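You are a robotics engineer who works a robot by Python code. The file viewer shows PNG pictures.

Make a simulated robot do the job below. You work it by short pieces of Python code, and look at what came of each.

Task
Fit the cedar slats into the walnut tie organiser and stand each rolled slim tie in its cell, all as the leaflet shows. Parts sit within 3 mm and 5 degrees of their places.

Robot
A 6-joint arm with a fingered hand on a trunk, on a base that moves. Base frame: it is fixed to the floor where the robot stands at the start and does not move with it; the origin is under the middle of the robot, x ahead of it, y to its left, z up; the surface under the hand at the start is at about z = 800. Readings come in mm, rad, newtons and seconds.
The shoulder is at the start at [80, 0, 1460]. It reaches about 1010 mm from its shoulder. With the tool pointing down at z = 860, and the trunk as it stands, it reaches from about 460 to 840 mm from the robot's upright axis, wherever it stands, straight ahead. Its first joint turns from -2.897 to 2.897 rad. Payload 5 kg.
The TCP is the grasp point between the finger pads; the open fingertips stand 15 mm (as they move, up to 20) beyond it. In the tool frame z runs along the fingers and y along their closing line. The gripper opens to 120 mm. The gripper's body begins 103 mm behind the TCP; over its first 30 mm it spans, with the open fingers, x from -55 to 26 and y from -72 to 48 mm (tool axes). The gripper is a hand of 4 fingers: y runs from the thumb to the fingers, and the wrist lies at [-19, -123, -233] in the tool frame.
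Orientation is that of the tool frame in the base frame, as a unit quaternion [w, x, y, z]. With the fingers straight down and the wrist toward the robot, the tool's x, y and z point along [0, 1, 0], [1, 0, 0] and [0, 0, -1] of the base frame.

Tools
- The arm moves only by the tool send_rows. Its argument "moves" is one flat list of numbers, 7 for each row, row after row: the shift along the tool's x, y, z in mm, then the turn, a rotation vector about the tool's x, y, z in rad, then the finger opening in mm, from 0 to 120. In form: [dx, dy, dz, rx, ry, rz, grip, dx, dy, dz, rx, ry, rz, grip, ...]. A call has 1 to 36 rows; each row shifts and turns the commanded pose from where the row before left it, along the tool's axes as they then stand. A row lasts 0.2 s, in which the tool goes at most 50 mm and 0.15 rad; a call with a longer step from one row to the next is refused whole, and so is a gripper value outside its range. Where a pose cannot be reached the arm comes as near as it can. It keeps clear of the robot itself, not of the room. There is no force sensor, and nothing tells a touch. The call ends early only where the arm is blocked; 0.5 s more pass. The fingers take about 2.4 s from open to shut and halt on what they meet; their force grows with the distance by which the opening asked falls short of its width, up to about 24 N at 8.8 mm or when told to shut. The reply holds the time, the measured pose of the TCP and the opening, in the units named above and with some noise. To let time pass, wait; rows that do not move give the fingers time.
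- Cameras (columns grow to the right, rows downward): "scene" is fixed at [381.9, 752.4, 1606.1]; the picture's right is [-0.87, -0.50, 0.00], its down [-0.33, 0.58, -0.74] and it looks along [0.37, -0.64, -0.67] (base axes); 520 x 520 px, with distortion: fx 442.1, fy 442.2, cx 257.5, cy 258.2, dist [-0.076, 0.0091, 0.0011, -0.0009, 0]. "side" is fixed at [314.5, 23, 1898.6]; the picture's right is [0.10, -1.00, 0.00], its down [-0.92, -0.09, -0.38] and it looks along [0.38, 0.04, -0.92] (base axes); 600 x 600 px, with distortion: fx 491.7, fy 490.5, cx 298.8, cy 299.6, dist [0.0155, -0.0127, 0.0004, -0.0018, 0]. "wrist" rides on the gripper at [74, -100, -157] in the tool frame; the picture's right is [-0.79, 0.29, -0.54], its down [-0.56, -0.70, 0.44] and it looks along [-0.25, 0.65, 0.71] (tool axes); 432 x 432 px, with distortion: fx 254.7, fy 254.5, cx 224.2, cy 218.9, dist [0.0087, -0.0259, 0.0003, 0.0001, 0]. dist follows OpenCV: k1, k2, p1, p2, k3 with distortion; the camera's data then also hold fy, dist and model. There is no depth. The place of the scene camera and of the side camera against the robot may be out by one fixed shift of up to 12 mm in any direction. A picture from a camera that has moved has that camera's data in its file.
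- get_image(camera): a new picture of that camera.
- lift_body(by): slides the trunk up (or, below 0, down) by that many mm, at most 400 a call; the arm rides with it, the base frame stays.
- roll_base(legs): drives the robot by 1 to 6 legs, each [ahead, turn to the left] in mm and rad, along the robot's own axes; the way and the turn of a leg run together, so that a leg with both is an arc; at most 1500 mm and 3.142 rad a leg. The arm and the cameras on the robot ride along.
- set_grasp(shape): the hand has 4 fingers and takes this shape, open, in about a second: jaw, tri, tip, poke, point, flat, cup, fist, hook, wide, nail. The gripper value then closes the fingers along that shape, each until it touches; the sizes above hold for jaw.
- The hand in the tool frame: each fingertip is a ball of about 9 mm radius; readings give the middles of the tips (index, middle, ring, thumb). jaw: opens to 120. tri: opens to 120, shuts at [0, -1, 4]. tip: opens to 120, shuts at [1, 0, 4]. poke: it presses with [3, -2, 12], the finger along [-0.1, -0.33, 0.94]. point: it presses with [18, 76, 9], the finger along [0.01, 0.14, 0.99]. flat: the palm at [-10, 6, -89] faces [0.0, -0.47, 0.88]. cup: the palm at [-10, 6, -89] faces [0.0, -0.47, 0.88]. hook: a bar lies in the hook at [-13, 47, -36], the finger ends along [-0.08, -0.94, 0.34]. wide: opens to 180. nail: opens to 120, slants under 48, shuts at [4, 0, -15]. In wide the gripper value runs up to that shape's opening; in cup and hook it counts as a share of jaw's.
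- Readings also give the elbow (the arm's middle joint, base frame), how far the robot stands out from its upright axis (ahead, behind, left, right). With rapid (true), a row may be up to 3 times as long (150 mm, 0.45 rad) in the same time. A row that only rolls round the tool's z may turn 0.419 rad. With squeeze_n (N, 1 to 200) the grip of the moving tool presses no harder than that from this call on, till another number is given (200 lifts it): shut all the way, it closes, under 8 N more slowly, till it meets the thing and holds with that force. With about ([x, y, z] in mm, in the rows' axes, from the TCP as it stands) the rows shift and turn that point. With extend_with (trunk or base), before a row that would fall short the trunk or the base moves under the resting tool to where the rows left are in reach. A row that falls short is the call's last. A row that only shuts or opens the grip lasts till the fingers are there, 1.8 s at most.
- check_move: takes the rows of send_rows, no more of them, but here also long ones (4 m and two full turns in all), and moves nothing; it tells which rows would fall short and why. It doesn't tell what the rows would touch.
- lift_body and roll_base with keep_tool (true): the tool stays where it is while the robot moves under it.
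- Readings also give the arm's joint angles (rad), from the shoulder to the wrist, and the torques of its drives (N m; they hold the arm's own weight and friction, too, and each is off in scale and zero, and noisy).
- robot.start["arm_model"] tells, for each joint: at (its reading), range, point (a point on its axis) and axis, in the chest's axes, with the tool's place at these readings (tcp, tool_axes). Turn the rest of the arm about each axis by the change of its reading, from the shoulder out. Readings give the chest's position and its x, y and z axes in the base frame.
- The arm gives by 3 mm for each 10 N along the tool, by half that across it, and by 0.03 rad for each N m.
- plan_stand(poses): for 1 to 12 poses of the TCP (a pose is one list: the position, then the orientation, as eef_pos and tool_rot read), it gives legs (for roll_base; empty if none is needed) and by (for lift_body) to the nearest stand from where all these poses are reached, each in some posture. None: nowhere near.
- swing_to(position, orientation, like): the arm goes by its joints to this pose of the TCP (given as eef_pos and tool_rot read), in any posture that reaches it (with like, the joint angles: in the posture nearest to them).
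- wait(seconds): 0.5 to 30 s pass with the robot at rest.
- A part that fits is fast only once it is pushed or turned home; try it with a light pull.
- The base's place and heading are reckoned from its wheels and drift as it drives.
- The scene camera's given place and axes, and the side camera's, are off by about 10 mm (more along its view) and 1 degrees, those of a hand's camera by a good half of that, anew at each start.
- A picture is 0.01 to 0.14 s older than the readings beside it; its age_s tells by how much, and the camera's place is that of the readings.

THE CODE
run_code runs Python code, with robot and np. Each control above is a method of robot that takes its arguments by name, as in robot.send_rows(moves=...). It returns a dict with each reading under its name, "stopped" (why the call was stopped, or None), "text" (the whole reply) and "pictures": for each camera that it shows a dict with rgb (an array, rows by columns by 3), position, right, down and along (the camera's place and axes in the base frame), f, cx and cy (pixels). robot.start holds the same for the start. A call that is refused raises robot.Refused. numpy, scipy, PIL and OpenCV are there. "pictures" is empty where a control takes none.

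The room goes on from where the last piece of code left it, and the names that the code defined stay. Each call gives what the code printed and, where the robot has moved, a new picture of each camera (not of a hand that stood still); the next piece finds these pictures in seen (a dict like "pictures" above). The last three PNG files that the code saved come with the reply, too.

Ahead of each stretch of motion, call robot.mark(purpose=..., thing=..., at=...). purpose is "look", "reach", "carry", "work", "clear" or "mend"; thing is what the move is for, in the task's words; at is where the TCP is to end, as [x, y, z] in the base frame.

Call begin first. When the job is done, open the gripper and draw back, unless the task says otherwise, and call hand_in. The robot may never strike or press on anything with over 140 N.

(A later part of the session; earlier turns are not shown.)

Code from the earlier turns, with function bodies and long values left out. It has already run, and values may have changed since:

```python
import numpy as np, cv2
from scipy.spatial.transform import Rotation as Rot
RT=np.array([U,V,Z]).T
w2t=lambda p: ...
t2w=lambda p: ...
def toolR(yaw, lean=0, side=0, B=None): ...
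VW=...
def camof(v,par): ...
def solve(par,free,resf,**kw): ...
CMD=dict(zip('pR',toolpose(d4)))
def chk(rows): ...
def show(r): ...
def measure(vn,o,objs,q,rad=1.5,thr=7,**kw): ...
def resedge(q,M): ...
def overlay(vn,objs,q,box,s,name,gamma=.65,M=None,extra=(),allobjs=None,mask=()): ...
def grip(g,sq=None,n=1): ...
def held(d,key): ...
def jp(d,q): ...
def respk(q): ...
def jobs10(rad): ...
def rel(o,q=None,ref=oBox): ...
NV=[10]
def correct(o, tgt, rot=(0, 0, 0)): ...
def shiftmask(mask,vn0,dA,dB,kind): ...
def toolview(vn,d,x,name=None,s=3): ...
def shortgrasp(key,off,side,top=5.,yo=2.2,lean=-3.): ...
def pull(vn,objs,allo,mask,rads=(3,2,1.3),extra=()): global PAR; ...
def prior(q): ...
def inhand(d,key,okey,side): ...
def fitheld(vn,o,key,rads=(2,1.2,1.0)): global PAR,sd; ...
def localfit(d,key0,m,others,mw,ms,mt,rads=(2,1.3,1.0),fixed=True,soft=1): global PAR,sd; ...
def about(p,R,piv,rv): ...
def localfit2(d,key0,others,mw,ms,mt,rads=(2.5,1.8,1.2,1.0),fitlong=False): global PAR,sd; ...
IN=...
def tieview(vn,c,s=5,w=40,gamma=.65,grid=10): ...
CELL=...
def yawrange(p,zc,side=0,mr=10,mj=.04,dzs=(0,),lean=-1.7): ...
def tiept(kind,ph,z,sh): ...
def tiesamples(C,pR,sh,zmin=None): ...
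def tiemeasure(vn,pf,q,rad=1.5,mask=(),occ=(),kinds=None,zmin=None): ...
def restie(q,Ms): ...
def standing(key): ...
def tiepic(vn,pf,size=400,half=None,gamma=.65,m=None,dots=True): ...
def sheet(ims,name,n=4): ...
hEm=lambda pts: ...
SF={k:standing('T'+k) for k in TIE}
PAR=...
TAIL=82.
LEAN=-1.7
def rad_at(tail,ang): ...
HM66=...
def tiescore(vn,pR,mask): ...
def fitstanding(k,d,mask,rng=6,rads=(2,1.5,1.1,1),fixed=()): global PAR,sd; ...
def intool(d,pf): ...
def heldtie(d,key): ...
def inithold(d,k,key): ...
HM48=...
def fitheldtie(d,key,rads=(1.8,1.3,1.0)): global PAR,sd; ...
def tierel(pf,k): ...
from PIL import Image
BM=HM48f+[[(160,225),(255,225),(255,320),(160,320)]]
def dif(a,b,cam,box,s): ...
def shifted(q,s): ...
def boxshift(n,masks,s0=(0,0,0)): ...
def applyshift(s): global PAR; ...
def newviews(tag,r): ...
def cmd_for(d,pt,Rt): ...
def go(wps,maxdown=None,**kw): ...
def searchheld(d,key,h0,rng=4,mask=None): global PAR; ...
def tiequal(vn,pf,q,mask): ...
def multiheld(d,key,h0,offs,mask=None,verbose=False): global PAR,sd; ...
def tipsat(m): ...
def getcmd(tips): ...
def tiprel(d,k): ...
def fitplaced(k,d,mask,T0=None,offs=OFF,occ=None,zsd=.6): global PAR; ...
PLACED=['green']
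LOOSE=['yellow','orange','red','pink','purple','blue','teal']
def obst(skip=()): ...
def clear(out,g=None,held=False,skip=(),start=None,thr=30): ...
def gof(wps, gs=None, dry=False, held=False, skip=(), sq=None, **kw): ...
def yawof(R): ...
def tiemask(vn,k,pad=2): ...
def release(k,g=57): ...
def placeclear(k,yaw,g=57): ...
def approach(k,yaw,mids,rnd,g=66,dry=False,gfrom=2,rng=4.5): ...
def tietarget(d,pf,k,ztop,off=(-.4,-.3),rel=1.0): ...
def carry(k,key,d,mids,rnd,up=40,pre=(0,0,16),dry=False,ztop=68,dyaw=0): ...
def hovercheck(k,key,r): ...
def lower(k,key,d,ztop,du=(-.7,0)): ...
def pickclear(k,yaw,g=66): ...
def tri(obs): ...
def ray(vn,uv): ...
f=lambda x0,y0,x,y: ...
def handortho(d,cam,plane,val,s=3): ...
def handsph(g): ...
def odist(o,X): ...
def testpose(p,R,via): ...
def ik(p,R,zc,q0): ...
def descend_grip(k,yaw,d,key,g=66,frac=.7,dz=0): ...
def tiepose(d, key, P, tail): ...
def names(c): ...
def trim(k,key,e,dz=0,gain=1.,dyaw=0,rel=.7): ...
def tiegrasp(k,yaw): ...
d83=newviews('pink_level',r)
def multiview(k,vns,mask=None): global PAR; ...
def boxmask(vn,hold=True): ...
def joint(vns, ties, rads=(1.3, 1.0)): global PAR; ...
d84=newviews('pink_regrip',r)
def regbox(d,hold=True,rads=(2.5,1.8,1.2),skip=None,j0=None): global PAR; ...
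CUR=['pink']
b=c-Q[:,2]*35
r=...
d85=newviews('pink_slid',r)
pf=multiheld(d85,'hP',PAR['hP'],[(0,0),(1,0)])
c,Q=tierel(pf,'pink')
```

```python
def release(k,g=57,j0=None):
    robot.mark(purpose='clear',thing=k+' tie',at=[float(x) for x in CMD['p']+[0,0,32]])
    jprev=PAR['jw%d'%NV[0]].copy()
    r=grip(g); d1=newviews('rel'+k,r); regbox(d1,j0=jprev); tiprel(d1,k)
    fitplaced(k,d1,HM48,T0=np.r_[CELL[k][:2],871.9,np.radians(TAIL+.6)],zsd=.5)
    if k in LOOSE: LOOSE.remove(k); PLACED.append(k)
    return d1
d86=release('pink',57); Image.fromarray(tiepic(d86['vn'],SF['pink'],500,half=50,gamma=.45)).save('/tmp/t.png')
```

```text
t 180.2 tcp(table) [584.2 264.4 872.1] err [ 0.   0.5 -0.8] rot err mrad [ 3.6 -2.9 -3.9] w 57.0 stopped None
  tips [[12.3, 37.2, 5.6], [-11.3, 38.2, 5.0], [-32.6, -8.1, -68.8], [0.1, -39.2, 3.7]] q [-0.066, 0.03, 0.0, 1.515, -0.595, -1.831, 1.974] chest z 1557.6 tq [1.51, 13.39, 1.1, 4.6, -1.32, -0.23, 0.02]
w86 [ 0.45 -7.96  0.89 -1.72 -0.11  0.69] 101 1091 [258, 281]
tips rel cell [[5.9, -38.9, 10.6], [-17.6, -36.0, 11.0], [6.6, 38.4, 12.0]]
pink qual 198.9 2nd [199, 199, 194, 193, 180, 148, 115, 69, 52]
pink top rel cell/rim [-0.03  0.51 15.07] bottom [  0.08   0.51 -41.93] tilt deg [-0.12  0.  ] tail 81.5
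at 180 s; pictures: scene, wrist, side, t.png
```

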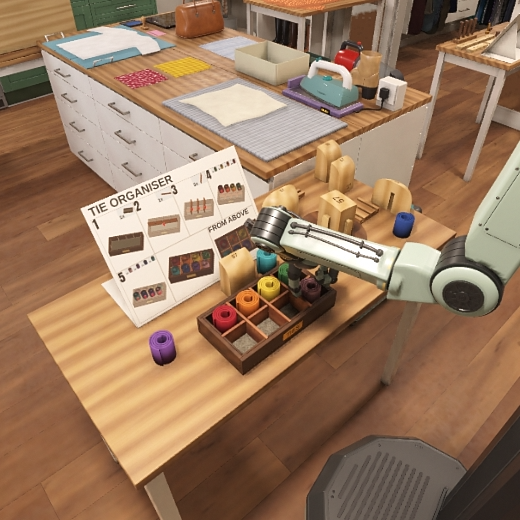

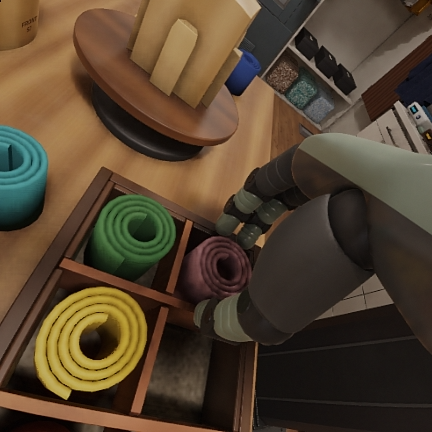

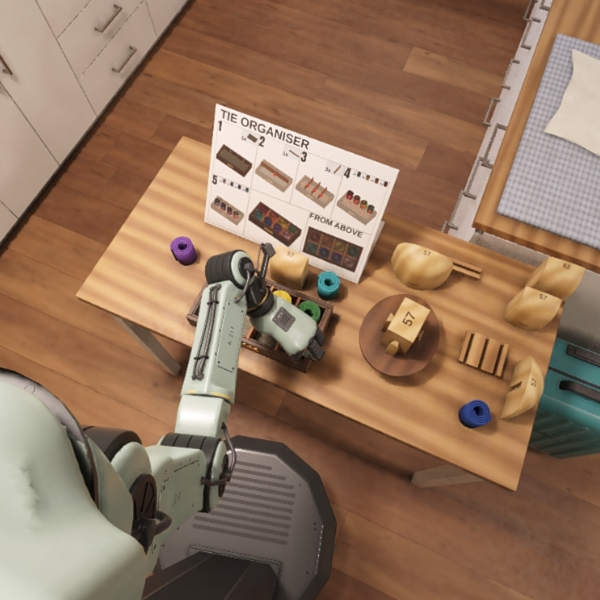

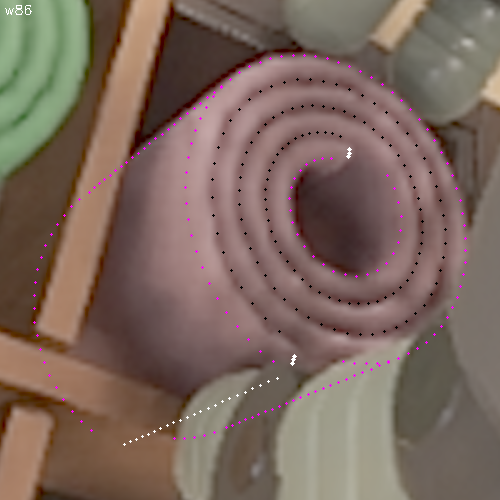

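```python
CUR[0]='purple'; YU=107; DZ=45
PAR['Tpurple'][2]=860
gp,Rg=tiegrasp('purple',YU)
W=[(CMD['p']+[0,0,30],CMD['R'],66,22),(t2w([612,375,920]),toolR(-45,LEAN),66),(t2w([660,510,930]),toolR(30,LEAN),66),(gp+[0,0,27+DZ],Rg,66)]
rows,out=gof(W,gs=[(0,57),(2,66)],dry=True,rnd=[12,50,50],wmax=.135)
assert 'every' in chk(rows) and len(rows)<=36
robot.mark(purpose='reach',thing='purple tie',at=[float(x) for x in gp])
r=gof(W,gs=[(0,57),(2,66)],rnd=[12,50,50],wmax=.135)
assert not r['stopped']
r=robot.lift_body(by=-DZ); show(r)
pc,Rc=getcmd(r['fingertips']); print('cmd diff',w2t(pc-CMD['p']+[0,0,DZ]),Rot.from_matrix(Rc@CMD['R'].T).as_rotvec()*1000); CMD.update(p=pc,R=Rc)
d87=newviews('abovepurple',r); fitstanding('purple',d87,HM66,rng=4.5); print(intool(d87,SF['purple']))
Image.fromarray(tiepic(d87['vn'],SF['purple'],500,half=60)).save('/tmp/t.png')
```

```text
clear {'box': (4.3, 1, 11), 'green': (26.9, 5, 0), 'yellow': (29.8, 8, 0), 'pink': (-0.6, 1, 11)}
31 rows; every row is in reach ; end [691.6 607.3 930. ] min z 880.0
clear {'box': (4.3, 1, 11), 'green': (26.9, 5, 0), 'yellow': (29.8, 8, 0), 'pink': (-0.6, 1, 11)}
31 rows; every row is in reach ; end [691.6 607.3 930. ] min z 880.0
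t 186.8 tcp(table) [689.6 607.8 928.8] err [-2.   0.5 -1.2] rot err mrad [-1.2 -8.4  0.6] w 64.1 stopped None
  tips [[12.0, 41.6, 5.0], [-11.2, 42.0, 5.6], [-34.1, -8.0, -66.2], [0.4, -43.4, 2.8]] q [-0.143, 0.525, 0.0, 0.965, 0.677, -1.443, -1.55] chest z 1557.6 tq [2.03, 23.76, 1.59, 5.54, 1.18, 0.21, 0.2]
t 188.0 tcp(table) [690.2 607.2 884. ] err [ -1.4  -0.1 -46. ] rot err mrad [-1.1 -2.  -3.3] w 64.1 stopped None
  tips [[12.0, 41.6, 5.0], [-11.2, 42.0, 5.6], [-34.1, -8.0, -66.2], [0.4, -43.4, 2.8]] q [-0.143, 0.529, 0.0, 0.953, 0.677, -1.438, -1.552] chest z 1514.7 tq [1.27, 25.51, 1.63, 5.22, 1.29, 0.26, 0.02]
n 24 res [0.19 0.14 0.12]
cmd diff [-1.36  0.46 -0.74] [ 1.16 -0.52 -0.97]
purple [693.15 605.72 859.61 137.36] moved [ 1.28 -0.85 -0.39 -0.11] cost 20.3 231
[-1.14 -2.54 24.51]
at 188 s; pictures: scene, wrist, side, t.png
```

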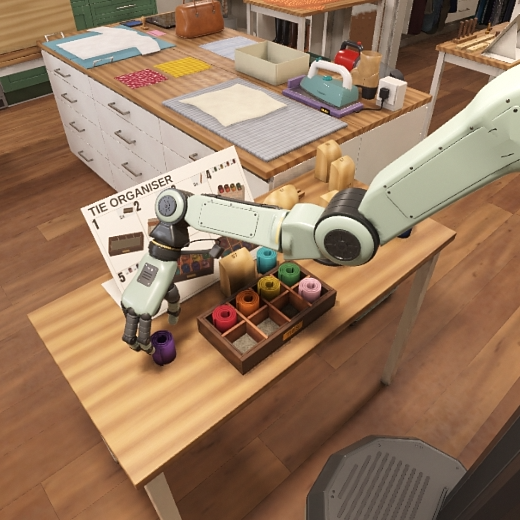

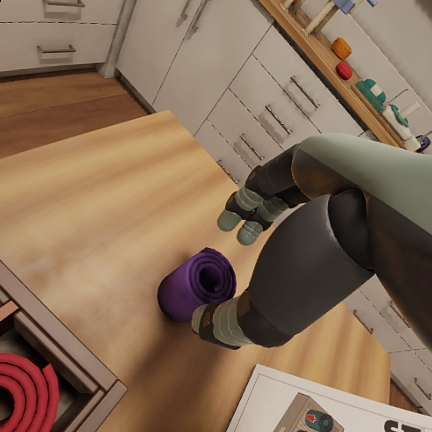

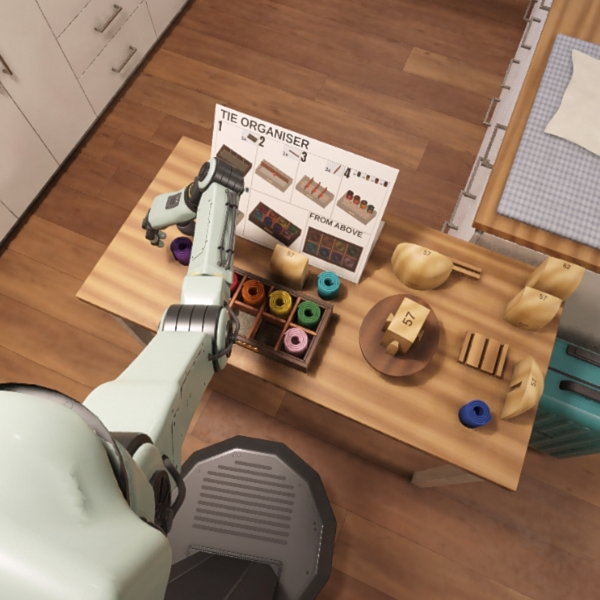

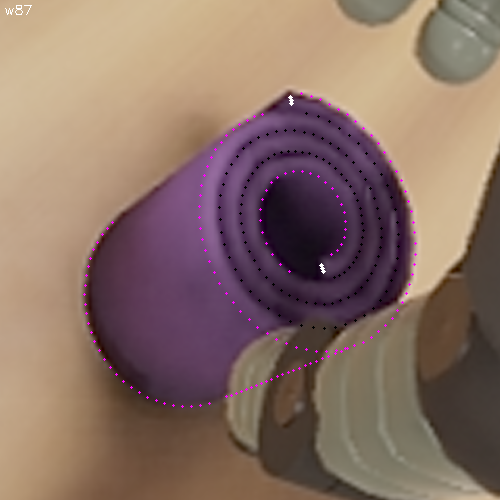

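```python
d89=descend_grip('purple',YU,d87,'hU')
def tietarget(d,pf,k,ztop,off=(0,0),rel=.7):
    p,R=pf(PAR); pt=t2w(CELL[k]+[off[0],off[1],ztop]); Rt=RT@Rot.from_rotvec([0,0,PAR['box'][5]+np.radians(TAIL)]).as_matrix()
    pj,Rj=jp(d,PAR); dR=Rt@R.T; Rn=dR@Rj; y=Rn[:,1]*[1,1,0]; return pt+dR@(pj-p)-rel*y,Rn
if CMD['g']==0:
    rows,out=carry('purple','hU',d89,[(676,588,940,102),(600,450,946,72)],[20,25,50,15],pre=(0,8,18),dyaw=3,dry=True)
    print([tuple(w2t(o[0]).round().astype(int).tolist())+(round(yawof(o[1])),) for o in out])
```

```text
step [  1.81  -0.85 -26.18]
clear {}
4 rows; every row is in reach ; end [692.1 606.9 858.1] min z 858.1
t 189.2 tcp(table) [693.2 607.6 858. ] err [ 1.1  0.6 -0.1] rot err mrad [-2.1 -6.6 -5.6] w 64.1 stopped None
  tips [[12.0, 41.6, 5.0], [-11.2, 42.0, 5.6], [-34.1, -8.0, -66.2], [0.4, -43.4, 2.8]] q [-0.14, 0.559, 0.0, 0.822, 0.688, -1.363, -1.62] chest z 1514.7 tq [1.05, 24.38, 1.47, 5.6, 1.06, -0.02, 0.11]
purple [692.81 606.49 860.02 138.76] moved [-0.33  0.77  0.41  1.4 ] cost 20.7 198
in tool [ 0.13  0.12 -1.44] wanted [-0.   -0.73 -2.  ]
t 190.5 tcp(table) [692.9 607.5 857.7] err [ 0.8  0.6 -0.4] rot err mrad [-2.1 -6.6 -5.6] w 48.6 stopped None
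  tips [[10.8, 30.9, 3.5], [-10.9, 31.7, 4.5], [-32.9, -8.1, -67.3], [0.1, -34.4, 3.1]] q [-0.14, 0.557, 0.0, 0.824, 0.688, -1.361, -1.618] chest z 1514.7 tq [2.01, 25.54, 1.51, 4.99, 1.3, 0.11, 0.08]
hU qual 195.7 [ -0.28  -1.59  -2.29   1.17   0.62 -55.58]
hover [584.98 332.71 921.75] 48.0
clear {'box': (11.7, 14, 35), 'yellow': (13.9, 14, 30), 'orange': (20.6, 10, 30), 'red': (17.3, 7, 34), 'pink': (13.8, 14, 33)}
14 rows; every row is in reach ; end [585.  332.7 921.7] min z 864.5
[(692, 607, 865, 107), (692, 607, 884, 107), (688, 602, 909, 106), (675, 585, 935, 102), (657, 553, 942, 94), (639, 520, 943, 87), (621, 487, 944, 80), (606, 453, 945, 73), (596, 417, 944, 66), (590, 380, 942, 59), (586, 348, 939, 51), (585, 336, 930, 49), (585, 334, 924, 48), (585, 333, 922, 48)]
at 190 s; pictures: scene, wrist, side, t.png
```

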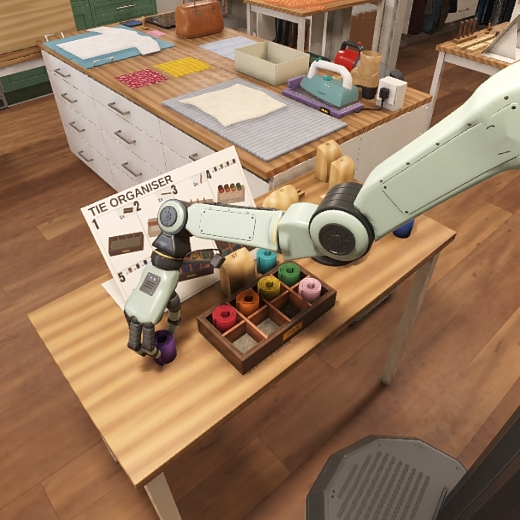

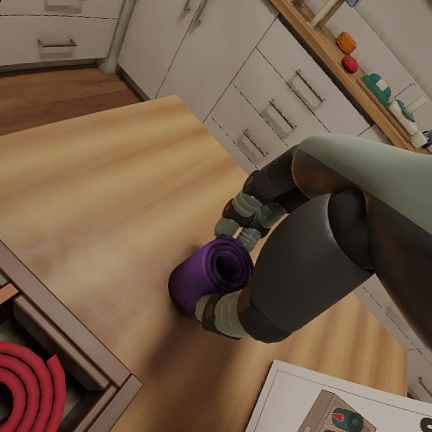

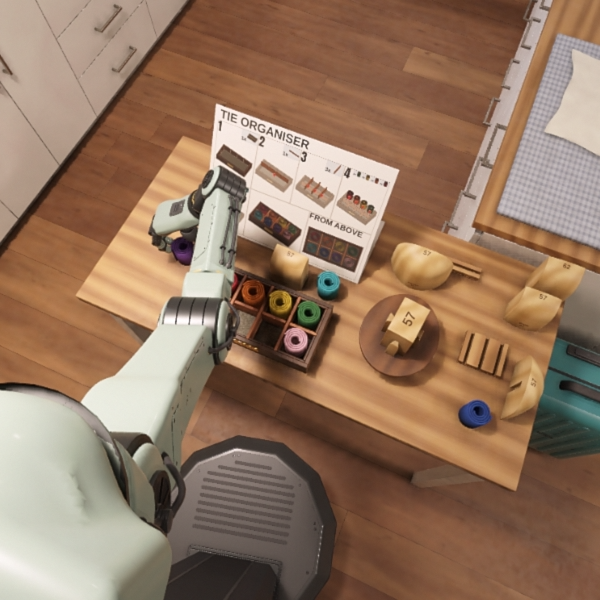

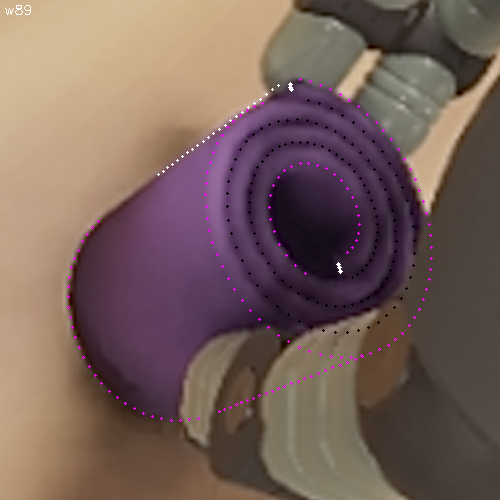

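```python
PAR['hU'][5]=np.radians(-58.5)
d90=carry('purple','hU',d89,[(676,588,940,102),(600,450,946,72)],[20,25,50,15],pre=(0,8,18),dyaw=3)
pf=heldtie(d90,'hU')
sheet([tiepic(d90['vn'],pf,600,half=38,gamma=.5),tiepic(d90['vn'],pf,600,half=38,gamma=.5,dots=False)],'/tmp/t.png',2)
```

```text
hover [584.94 332.73 921.75] 51.0
clear {'box': (11.7, 14, 35), 'yellow': (13.6, 14, 30), 'orange': (20.5, 10, 30), 'red': (17.2, 7, 33), 'pink': (13.6, 14, 33)}
14 rows; every row is in reach ; end [584.9 332.7 921.7] min z 864.3
t 193.7 tcp(table) [583.8 332.7 921.6] err [-1.2 -0.  -0.1] rot err mrad [ 0.8 -2.9  2.2] w 45.3 stopped None
  tips [[12.5, 30.0, 4.9], [-11.1, 31.4, 4.5], [-33.2, -5.4, -78.0], [-1.0, -34.0, 3.6]] q [0.405, -0.178, 0.0, 1.993, 0.565, -1.452, -1.014] chest z 1514.7 tq [1.85, 10.38, 1.79, 5.87, 1.12, 0.87, 0.14]
w90 [-0.21  1.5  -1.92  0.7   0.63 -0.08] 163 1586 [128, 57, 254, 242]
hU qual 234.1 [ -0.16  -1.1   -1.93   2.     0.01 -60.16]
purple top rel cell/rim [-0.05 -0.17 66.99] bottom [ 0.07 -1.2  10.  ] tilt deg [-0.12  1.04] tail 80.3
tips rel cell [[10.2, 31.9, 60.7], [29.2, 18.0, 61.4], [-20.2, -26.0, 60.7]]
at 194 s; pictures: scene, wrist, side, t.png
```

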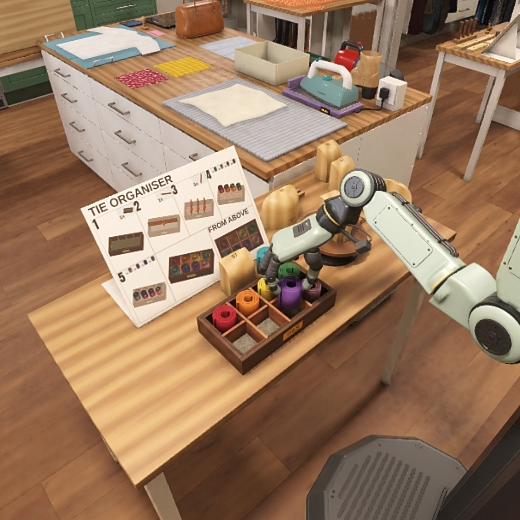

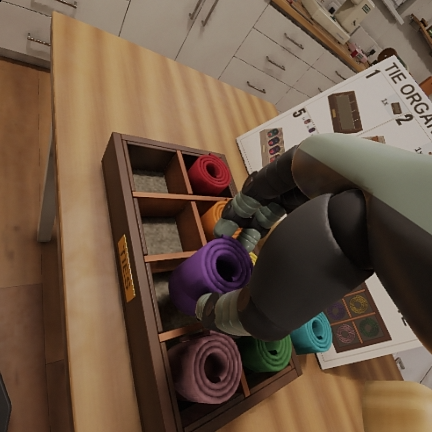

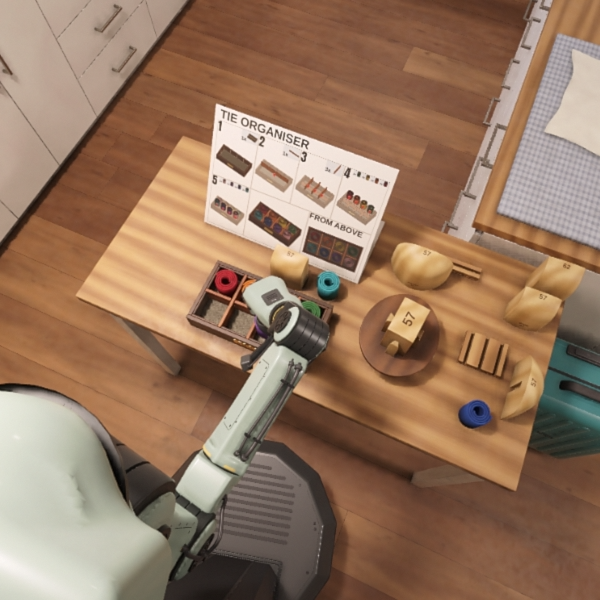

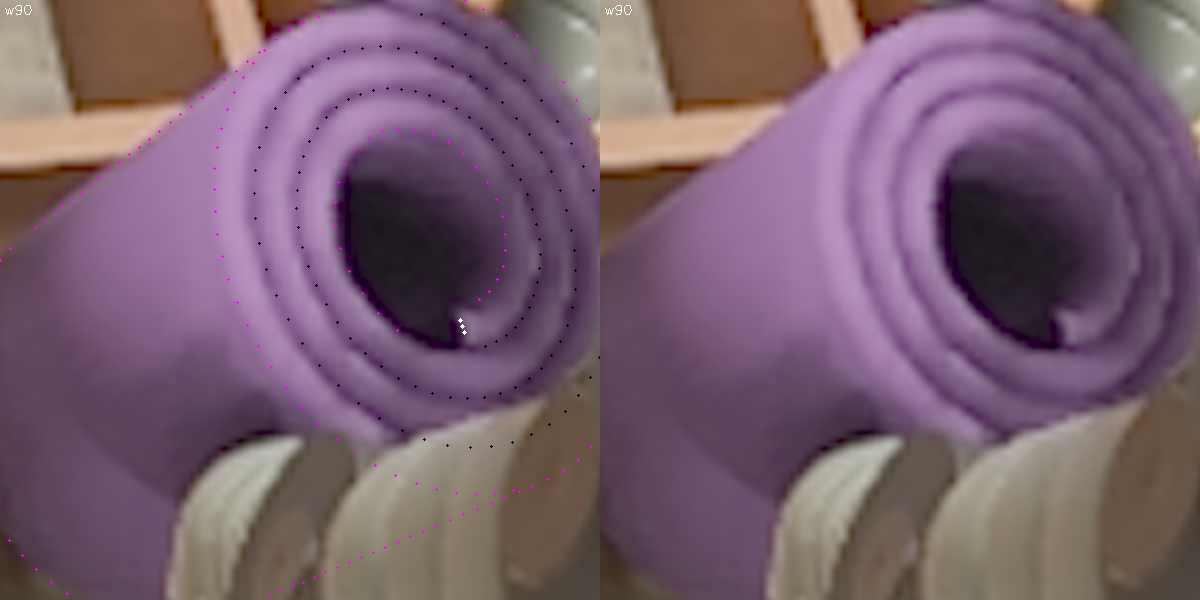

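```python
for k in ('pink','red'):
    fitplaced(k,d90,BM,T0=np.r_[PAR['T'+k][:2],871.9,np.radians(82.6)],offs=[(0,0,0,0),(0,0,0,.06),(0,0,0,-.06)],zsd=.3)
sheet([tiepic('w90',SF[k],500,gamma=.5) for k in('pink','red')],'/tmp/t.png',2)
def lower(k,key,d,ztop,du=(0,0),dtail=-1.,rel=.7):
    pf=heldtie(d,key); yv=w2t(CMD['R'][:,1])*[1,1,0]*rel
    pt,Rt=tiepose(d,key,CELL[k]+[0,0,ztop]-yv,82.6+dtail); p,R=cmd_for(d,pt,Rt); p=p+t2w([du[0],du[1],0]); assert np.allclose(d['cmd']['p'],CMD['p'])
    st=w2t(p-CMD['p']); print('step',st,'rot',w2t(Rot.from_matrix(R@CMD['R'].T).as_rotvec())*1000); assert np.hypot(*st[:2])<7 and -62<st[2]<3
    W=[(p,R,0,14)]
    if np.hypot(*st[:2])>2.5 and st[2]<-30: W=[(p+[0,0,-st[2]-12],R,0,12)]+W
    r=gof(W,held=True,skip=(k,'box'),ease=(1.2,3),rnd=6)
    d1=newviews('set'+k,r); regbox(d1); pf=multiheld(d1,key,PAR[key],[(0,0),(0,-1.5),(0,1.5)]); c,Q=tierel(pf,k); tiprel(d1,k)
    b=c-Q[:,2]*45; e=b[:2]+yv[:2]; print('expected miss',e); return d1,e
d91,e=lower('purple','hU',d90,18.4)
```

```text
pink qual 250.4 2nd [250, 250, 250]
pink top rel cell/rim [-0.37  0.66 15.86] bottom [ -0.25   0.66 -41.14] tilt deg [-0.12  0.  ] tail 85.9
red qual 309.3 2nd [309, 309, 309]
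red top rel cell/rim [-1.46 -1.12 16.05] bottom [ -1.34  -1.12 -40.95] tilt deg [-0.12  0.  ] tail 83.2
step [ -0.55  -0.33 -48.57] rot [18.15  0.3  15.46]
clear {'yellow': (6.6, 5, 1), 'orange': (18.7, 6, 3), 'pink': (8.1, 6, 11)}
6 rows; every row is in reach ; end [584.4 332.4 873.2] min z 873.2
t 195.2 tcp(table) [584.2 331.8 874.5] err [-0.2 -0.6  1.3] rot err mrad [-6.5  0.9 -4.2] w 44.5 stopped None
  tips [[12.8, 29.9, 5.6], [-11.1, 31.4, 4.5], [-33.2, -5.4, -78.0], [-0.9, -34.0, 4.3]] q [0.417, -0.182, 0.0, 1.857, 0.595, -1.346, -1.107] chest z 1514.7 tq [1.33, 9.6, 1.22, 6.72, 1.11, 0.95, 0.11]
w91 [-0.26  1.99 -2.57  1.27  0.79  0.06] 128 1411 [157, 248, 188]
hU qual 193.3 [ -0.5   -1.45  -2.05   1.87   0.45 -59.28]
purple top rel cell/rim [ 0.19 -1.38 20.58] bottom [ -0.04  -1.41 -36.42] tilt deg [0.23 0.03] tail 81.7
tips rel cell [[9.8, 31.5, 13.8], [29.3, 17.6, 15.1], [-19.9, -26.8, 13.3]]
expected miss [ 0.45 -0.86]
at 195 s; pictures: scene, wrist, side, t.png
```

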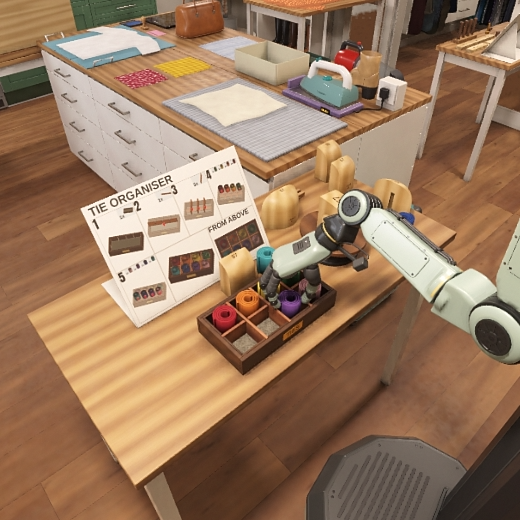

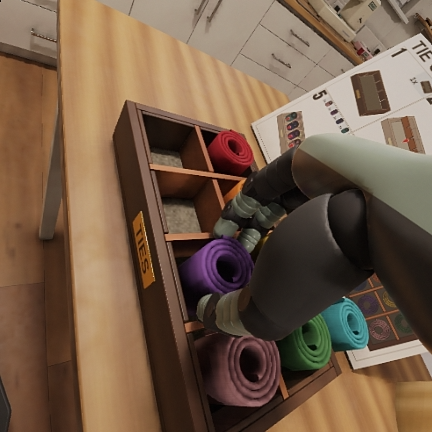

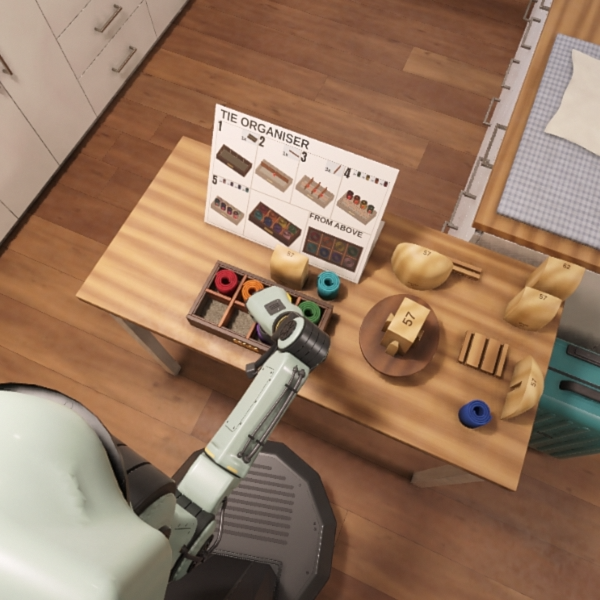

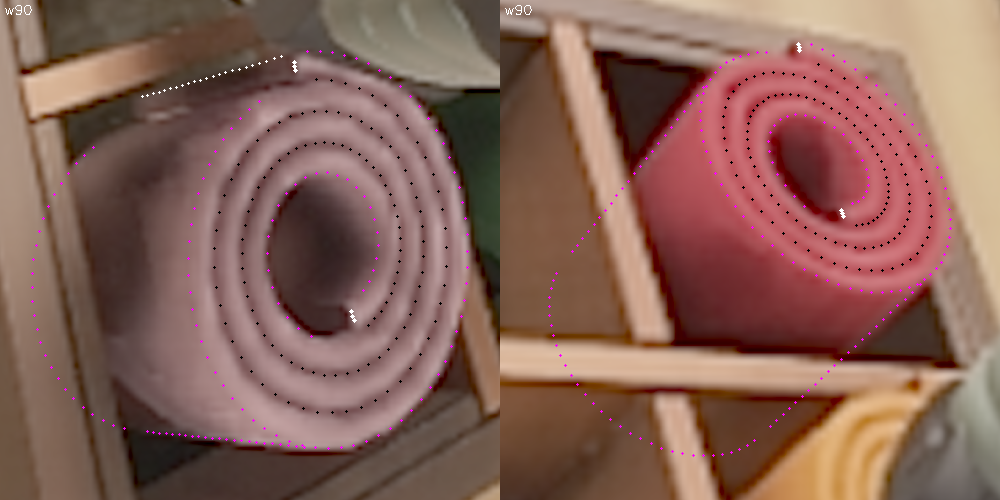

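```python
d92,e=trim('purple','hU',e,dz=-1.7,gain=.9,dyaw=-1.8)
if np.hypot(*e)<1.2:
    d93=release('purple',55); Image.fromarray(tiepic(d93['vn'],SF['purple'],500,half=55,gamma=.5)).save('/tmp/t.png')
```

```text
clear {'yellow': (6.4, 1, 1), 'orange': (17.7, 1, 3), 'pink': (8.7, 1, 11)}
1 rows; every row is in reach ; end [584.  333.2 871.5] min z 871.5
t 195.8 tcp(table) [582.8 332.7 872.5] err [-1.2 -0.4  1. ] rot err mrad [ 0.8  6.1 -0.4] w 45.8 stopped None
  tips [[11.8, 31.1, 4.3], [-11.1, 31.4, 4.5], [-33.2, -5.4, -78.0], [-0.3, -33.7, 2.5]] q [0.414, -0.187, 0.0, 1.855, 0.592, -1.332, -1.08] chest z 1514.7 tq [1.7, 10.53, 1.34, 6.6, 1.06, 0.94, 0.1]
w92 [-0.7   2.41 -1.2   1.41  0.32  0.56] 132 1408 [155, 250, 184]
hU qual 197.2 [ -0.29  -1.41  -2.43   2.58   0.5  -59.57]
purple top rel cell/rim [-0.38 -0.54 19.26] bottom [ -1.49  -0.69 -37.72] tilt deg [1.12 0.16] tail 79.9
tips rel cell [[11.7, 32.2, 13.6], [29.3, 17.5, 13.3], [-21.3, -24.9, 13.4]]
expected miss [-0.81 -0.12]
t 197.3 tcp(table) [582.9 332.7 872.6] err [-1.1 -0.5  1.1] rot err mrad [ 0.8  6.1 -0.4] w 54.9 stopped None
  tips [[11.9, 36.1, 5.1], [-11.1, 36.0, 4.6], [-32.8, -6.4, -67.9], [-0.5, -38.1, 3.0]] q [0.414, -0.187, 0.0, 1.855, 0.592, -1.332, -1.08] chest z 1514.7 tq [1.6, 9.06, 1.5, 6.49, 1.1, 0.78, 0.19]
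w93 [-1.04  2.3  -1.32  1.41  0.37  0.62] 137 1405 [155, 250, 186]
tips rel cell [[15.0, 36.0, 13.1], [32.4, 21.0, 13.5], [-23.8, -28.5, 12.9]]
purple qual 187.0 2nd [187, 187, 187, 187, 95, 86, 79, 78, 66]
purple top rel cell/rim [ 1.31 -1.17 15.58] bottom [  1.42  -1.17 -41.42] tilt deg [-0.12  0.  ] tail 80.5
at 197 s; pictures: scene, wrist, side, t.png
```

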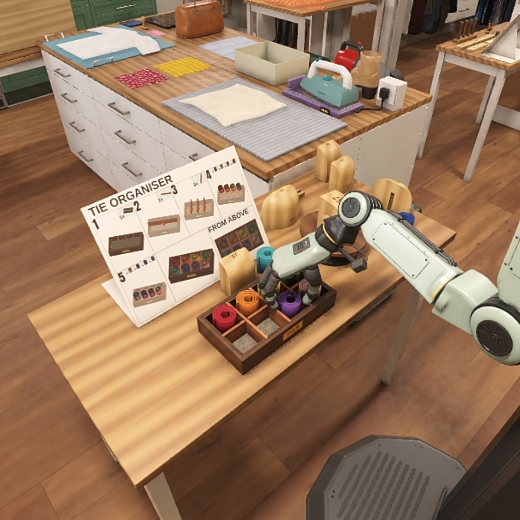

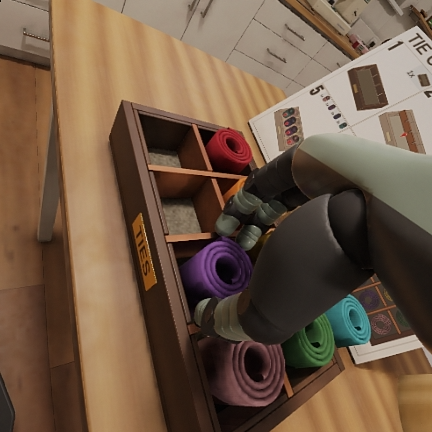

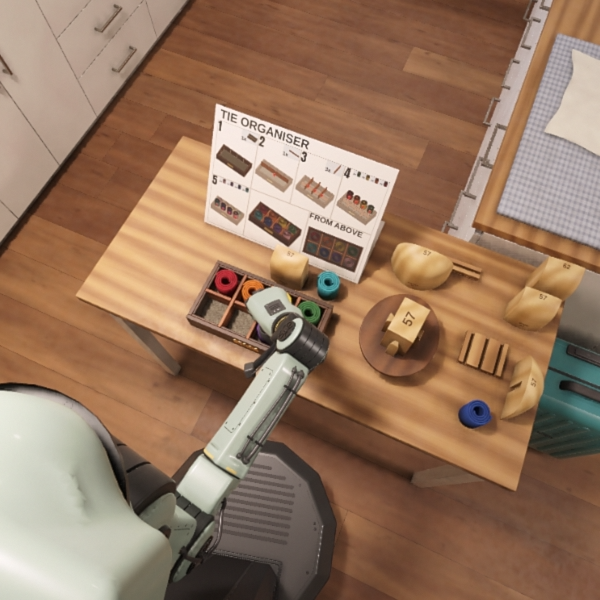

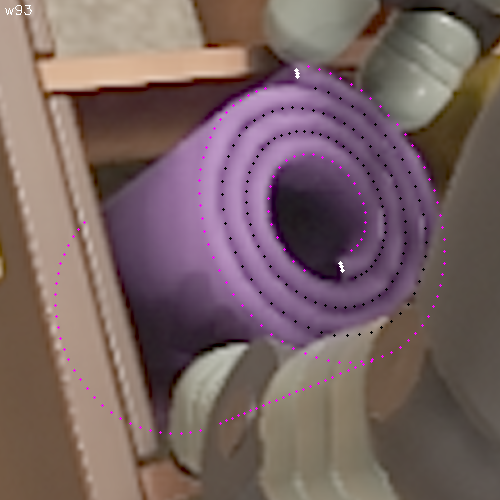

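```python
CUR[0]='blue'; YB=-114
print(PAR['Tblue']*[1,1,1,57.3]); PAR['Tblue'][2]=860
print(pickclear('blue',YB),placeclear('blue',51,55))
MB=[(630,300,920,5),(616,228,922,-48),(552,112,915,-88),(566,-50,908,-106)]
rows,out=approach('blue',YB,MB,[10,40,50,50,40],dry=True)
print([tuple(w2t(o[0]).round().astype(int).tolist())+(round(yawof(o[1])),) for o in out])
```

```text
[ 600.72 -144.55  859.34  -83.42]
{'hD': (22.1, 4)} {'orange': 5.6, 'red': 15.0, 'purple': 9.0}
clear {'key': (20.8, 18, 4), 'hD': (22.7, 28, 2), 'box': (2.4, 1, 11), 'yellow': (5.6, 1, 1), 'orange': (16.7, 1, 3), 'pink': (8.6, 1, 11), 'purple': (-1.7, 1, 11), 'blue': (13.4, 28, 11)}
28 rows; every row is in reach ; end [ 600.4 -145.3  884. ] min z 879.7
[(584, 333, 880, 50), (584, 333, 898, 50), (591, 328, 906, 43), (599, 323, 909, 36), (606, 317, 911, 28), (613, 312, 914, 21), (618, 305, 916, 13), (621, 298, 918, 6), (624, 290, 919, -1), (625, 282, 920, -9), (624, 272, 921, -16), (622, 261, 921, -23), (619, 248, 921, -31), (615, 234, 921, -38), (609, 220, 921, -46), (603, 205, 920, -53), (595, 190, 920, -60), (585, 171, 919, -68), (572, 148, 917, -75), (561, 119, 916, -82), (556, 90, 914, -89), (557, 57, 913, -94), (561, 13, 911, -99), (565, -31, 908, -104), (575, -74, 902, -108), (589, -113, 892, -111), (597, -137, 886, -113), (600, -145, 884, -114)]
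at 197 s; pictures: scene, wrist, side
```

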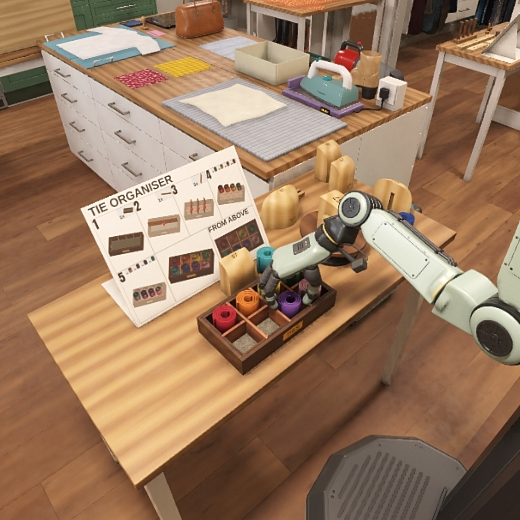

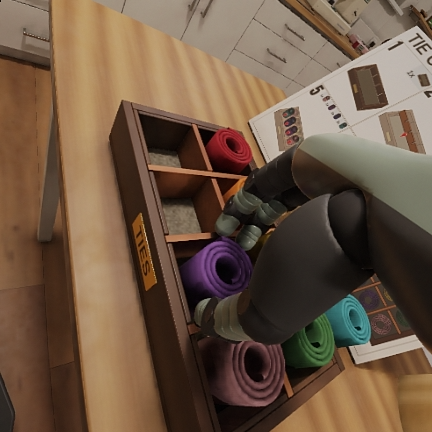

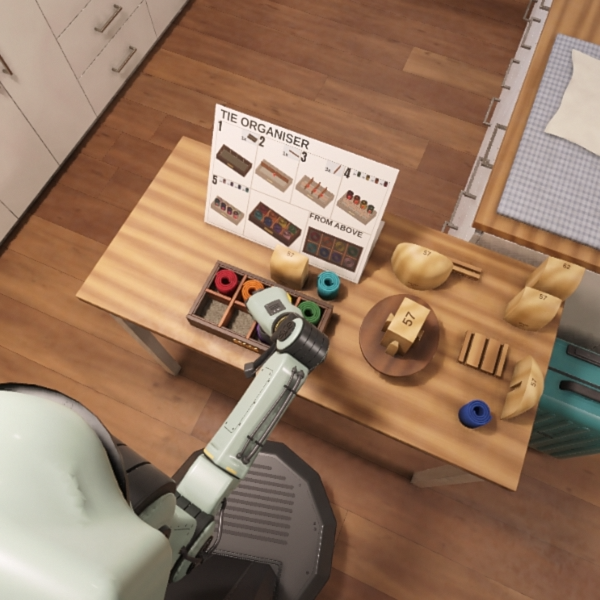

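```python
MB=[(630,300,920,5),(616,232,922,-50),(548,116,915,-90),(566,-50,910,-106)]
rows,out=approach('blue',YB,MB,[10,40,50,50,40],dry=True,gfrom=3); assert 'every' in chk(rows)
d94=approach('blue',YB,MB,[10,40,50,50,40],gfrom=3)
```

```text
clear {'key': (25.5, 19, 4), 'hD': (22.7, 29, 2), 'box': (2.4, 1, 11), 'yellow': (5.6, 1, 1), 'orange': (16.7, 1, 3), 'pink': (8.6, 1, 11), 'purple': (-1.7, 1, 11), 'blue': (13.4, 29, 11)}
29 rows; every row is in reach ; end [ 600.4 -145.3  884. ] min z 879.6
clear {'key': (25.5, 19, 4), 'hD': (22.7, 29, 2), 'box': (2.4, 1, 11), 'yellow': (5.6, 1, 1), 'orange': (16.7, 1, 3), 'pink': (8.6, 1, 11), 'purple': (-1.7, 1, 11), 'blue': (13.4, 29, 11)}
29 rows; every row is in reach ; end [ 600.4 -145.3  884. ] min z 879.6
t 203.8 tcp(table) [ 602.8 -143.8  883.4] err [ 2.4  1.5 -0.6] rot err mrad [-2.3  1.4 -2.7] w 64.1 stopped None
  tips [[11.3, 40.9, 4.8], [-10.8, 42.1, 4.6], [-32.9, -8.1, -65.8], [0.2, -43.2, 2.7]] q [0.845, 0.332, 0.0, 1.269, -0.668, -1.484, 1.415] chest z 1514.7 tq [0.58, 21.3, 1.75, 6.06, -1.44, 0.69, 0.12]
blue [ 602.25 -145.25  859.99  -79.91] moved [ 1.53 -0.7  -0.01  3.5 ] cost 17.1 254
in tool [-0.42  0.97 24.26]
at 204 s; pictures: scene, wrist, side, t.png
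```

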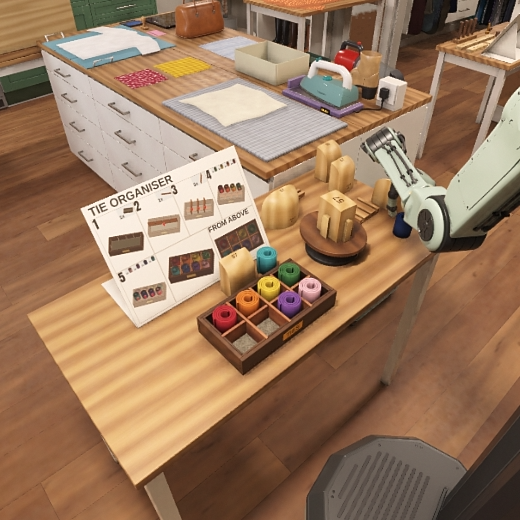

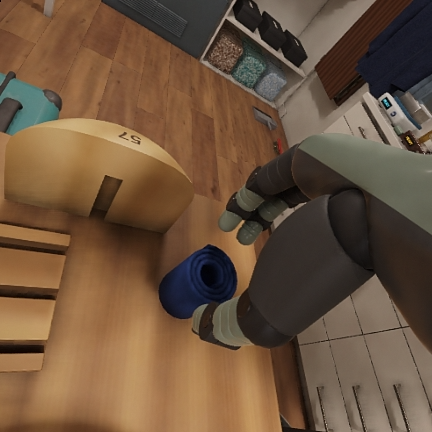

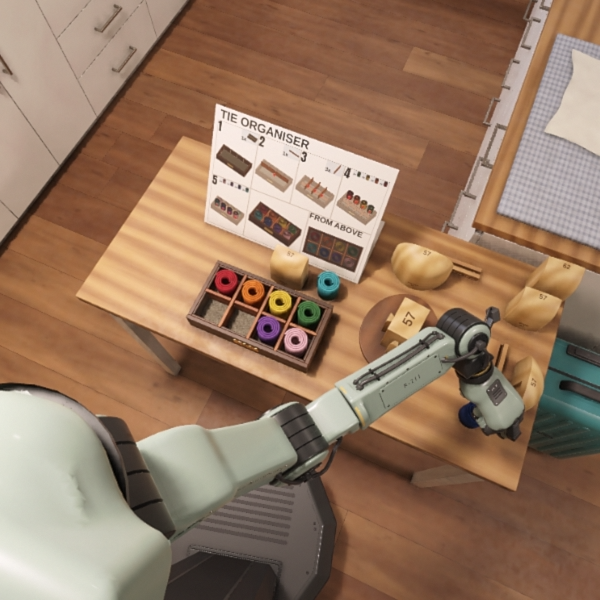

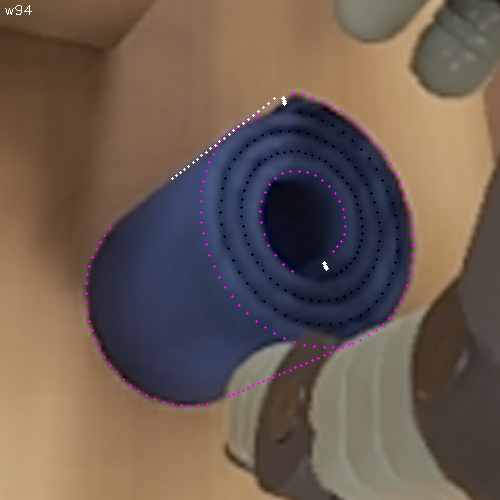

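```python
PAR['Tblue'][3]=np.radians(-83.4)
d96=descend_grip('blue',YB,d94,'hB')
if CMD['g']==0:
    print('tail in hand by the earlier well-lit view',-83.4-yawof(d96['R'])-90)
    PAR['hB'][5]=np.radians(-83.4-yawof(d96['R'])-90)
    MC=[(580,-100,932,-110),(548,110,942,-90),(614,236,946,-48),(618,340,946,15)]
    rows,out=carry('blue','hB',d96,MC,[20,30,60,50,40,15],pre=(2,-6,20),dyaw=-5,dry=True)
    print([tuple(w2t(o[0]).round().astype(int).tolist())+(round(yawof(o[1])),) for o in out])
```

```text
step [ -0.55  -1.7  -26.13]
clear {'hD': (22.3, 4, 4)}
4 rows; every row is in reach ; end [ 599.9 -147.   857.9] min z 857.9
t 204.8 tcp(table) [ 599.7 -146.7  857.4] err [-0.2  0.2 -0.5] rot err mrad [-4.   3.  -5.2] w 64.1 stopped None
  tips [[11.3, 40.9, 4.8], [-10.8, 42.1, 4.6], [-32.9, -8.1, -65.8], [0.2, -43.2, 2.7]] q [0.852, 0.344, 0.0, 1.175, -0.674, -1.414, 1.461] chest z 1514.7 tq [1.41, 21.24, 1.51, 5.74, -1.5, 0.41, 0.27]
blue [ 601.01 -145.31  859.43  -81.71] moved [-1.24 -0.06 -0.56  1.7 ] cost 12.9 190
in tool [-0.68 -1.78 -1.58] wanted [ 0.   -0.73 -2.  ]
t 206.1 tcp(table) [ 599.8 -146.6  857.5] err [-0.1  0.4 -0.4] rot err mrad [-4.   3.  -3.3] w 48.3 stopped None
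  tips [[11.2, 30.8, 5.3], [-10.9, 32.7, 5.4], [-32.9, -8.1, -65.9], [-0.2, -35.6, 3.3]] q [0.852, 0.342, 0.0, 1.176, -0.674, -1.414, 1.461] chest z 1514.7 tq [1.79, 21.41, 1.56, 5.19, -1.48, 0.57, 0.27]
hB qual 183.5 [ -1.01  -1.72  -1.37   1.71   0.45 -57.12]
tail in hand by the earlier well-lit view -59.33461597748655
hover [583.89 401.29 922.68] 51.8
clear {'hD': (21.2, 1, 4), 'box': (12.5, 31, 35), 'green': (20.8, 17, 26), 'yellow': (20.0, 25, 30), 'orange': (13.6, 31, 30), 'pink': (19.3, 15, 35), 'purple': (16.1, 30, 33)}
31 rows; every row is in reach ; end [583.9 401.3 922.7] min z 864.4
[(600, -147, 864, -114), (600, -147, 884, -114), (595, -137, 905, -113), (584, -106, 925, -111), (575, -66, 934, -107), (568, -23, 936, -103), (562, 21, 938, -99), (556, 60, 940, -94), (555, 91, 941, -90), (560, 120, 942, -83), (569, 149, 943, -76), (581, 174, 944, -69), (592, 194, 945, -62), (599, 209, 945, -54), (604, 223, 945, -47), (609, 238, 946, -40), (612, 254, 946, -33), (615, 269, 946, -25), (616, 285, 946, -18), (616, 297, 946, -11), (617, 311, 946, -4), (616, 324, 946, 4), (614, 337, 946, 11), (610, 349, 945, 18), (606, 360, 945, 25), (600, 371, 944, 33), (593, 383, 943, 40), (587, 394, 940, 47), (585, 399, 932, 50), (584, 401, 925, 51), (584, 401, 923, 52)]
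at 206 s; pictures: scene, wrist, side, t.png
```

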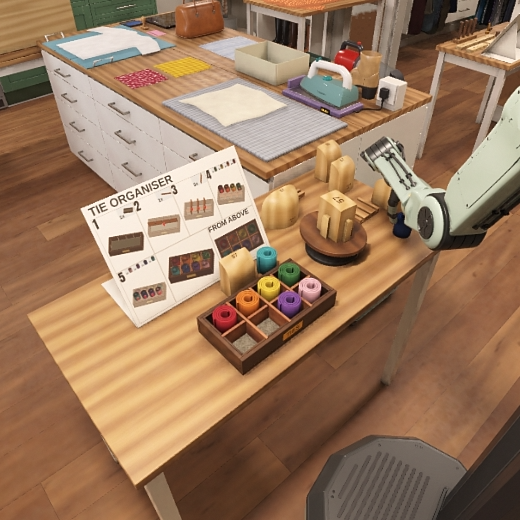

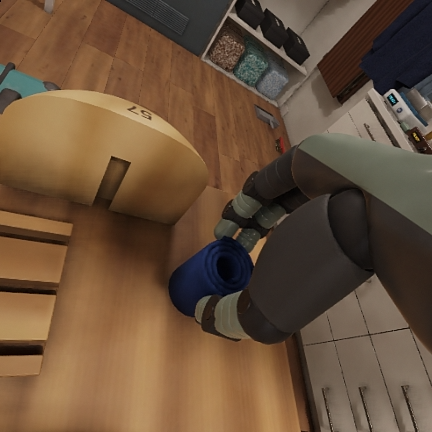

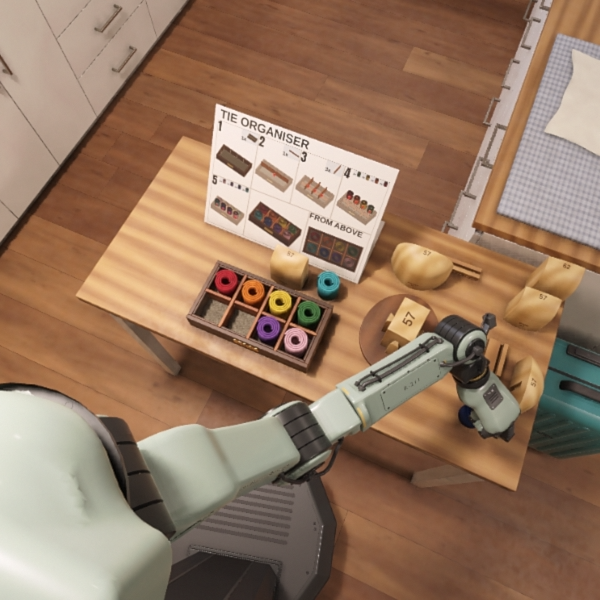

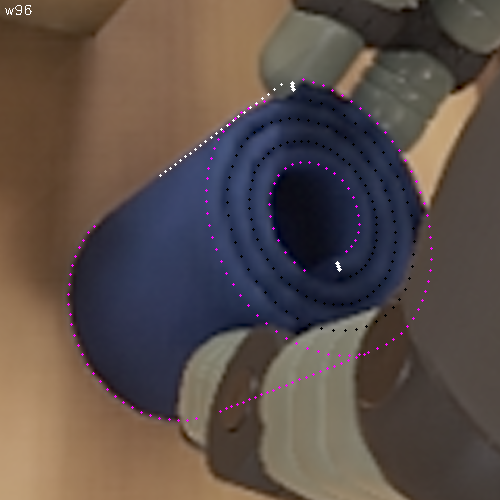

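```python
d97=carry('blue','hB',d96,MC,[20,30,60,50,40,15],pre=(2,-6,20),dyaw=-5)
pf=heldtie(d97,'hB')
fitplaced('purple',d97,BM,T0=np.r_[PAR['Tpurple'][:2],871.9,np.radians(82.6)],offs=[(0,0,0,0),(0,0,0,.06),(0,0,0,-.06)],zsd=.3)
sheet([tiepic(d97['vn'],pf,600,half=46,gamma=.5),tiepic(d97['vn'],SF['purple'],600,gamma=.5)],'/tmp/t.png',2)
```

```text
hover [583.89 401.29 922.68] 51.8
clear {'hD': (21.2, 1, 4), 'box': (12.5, 31, 35), 'green': (20.8, 17, 26), 'yellow': (20.0, 25, 30), 'orange': (13.6, 31, 30), 'pink': (19.3, 15, 35), 'purple': (16.1, 30, 33)}
31 rows; every row is in reach ; end [583.9 401.3 922.7] min z 864.4
t 212.7 tcp(table) [585.1 401.5 922. ] err [ 1.2  0.2 -0.7] rot err mrad [-0.4  1.2  1. ] w 46.6 stopped None
  tips [[10.3, 30.2, 3.8], [-11.2, 30.8, 3.9], [-33.0, -5.1, -76.5], [0.3, -35.2, 3.4]] q [0.188, -0.183, 0.0, 1.998, 0.496, -1.351, -0.841] chest z 1514.7 tq [1.83, 8.97, 1.61, 6.62, 1.1, 1.29, 0.13]
w97 [-1.36  1.22 -2.18  0.46  0.25 -0.45] 129 1296 [156, 135, 53, 242]
hB qual 216.3 [ -1.12  -1.35  -1.58   1.37   0.46 -62.88]
blue top rel cell/rim [ 1.25 -0.87 67.55] bottom [ 1.48 -0.64 10.56] tilt deg [-0.24 -0.23] tail 78.4
tips rel cell [[12.2, 31.0, 63.0], [29.3, 18.0, 63.1], [-20.9, -26.3, 61.6]]
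purple qual 242.7 2nd [243, 243, 243]
purple top rel cell/rim [ 1.25 -1.12 15.68] bottom [  1.37  -1.12 -41.32] tilt deg [-0.12  0.  ] tail 81.8
at 213 s; pictures: scene, wrist, side, t.png
```

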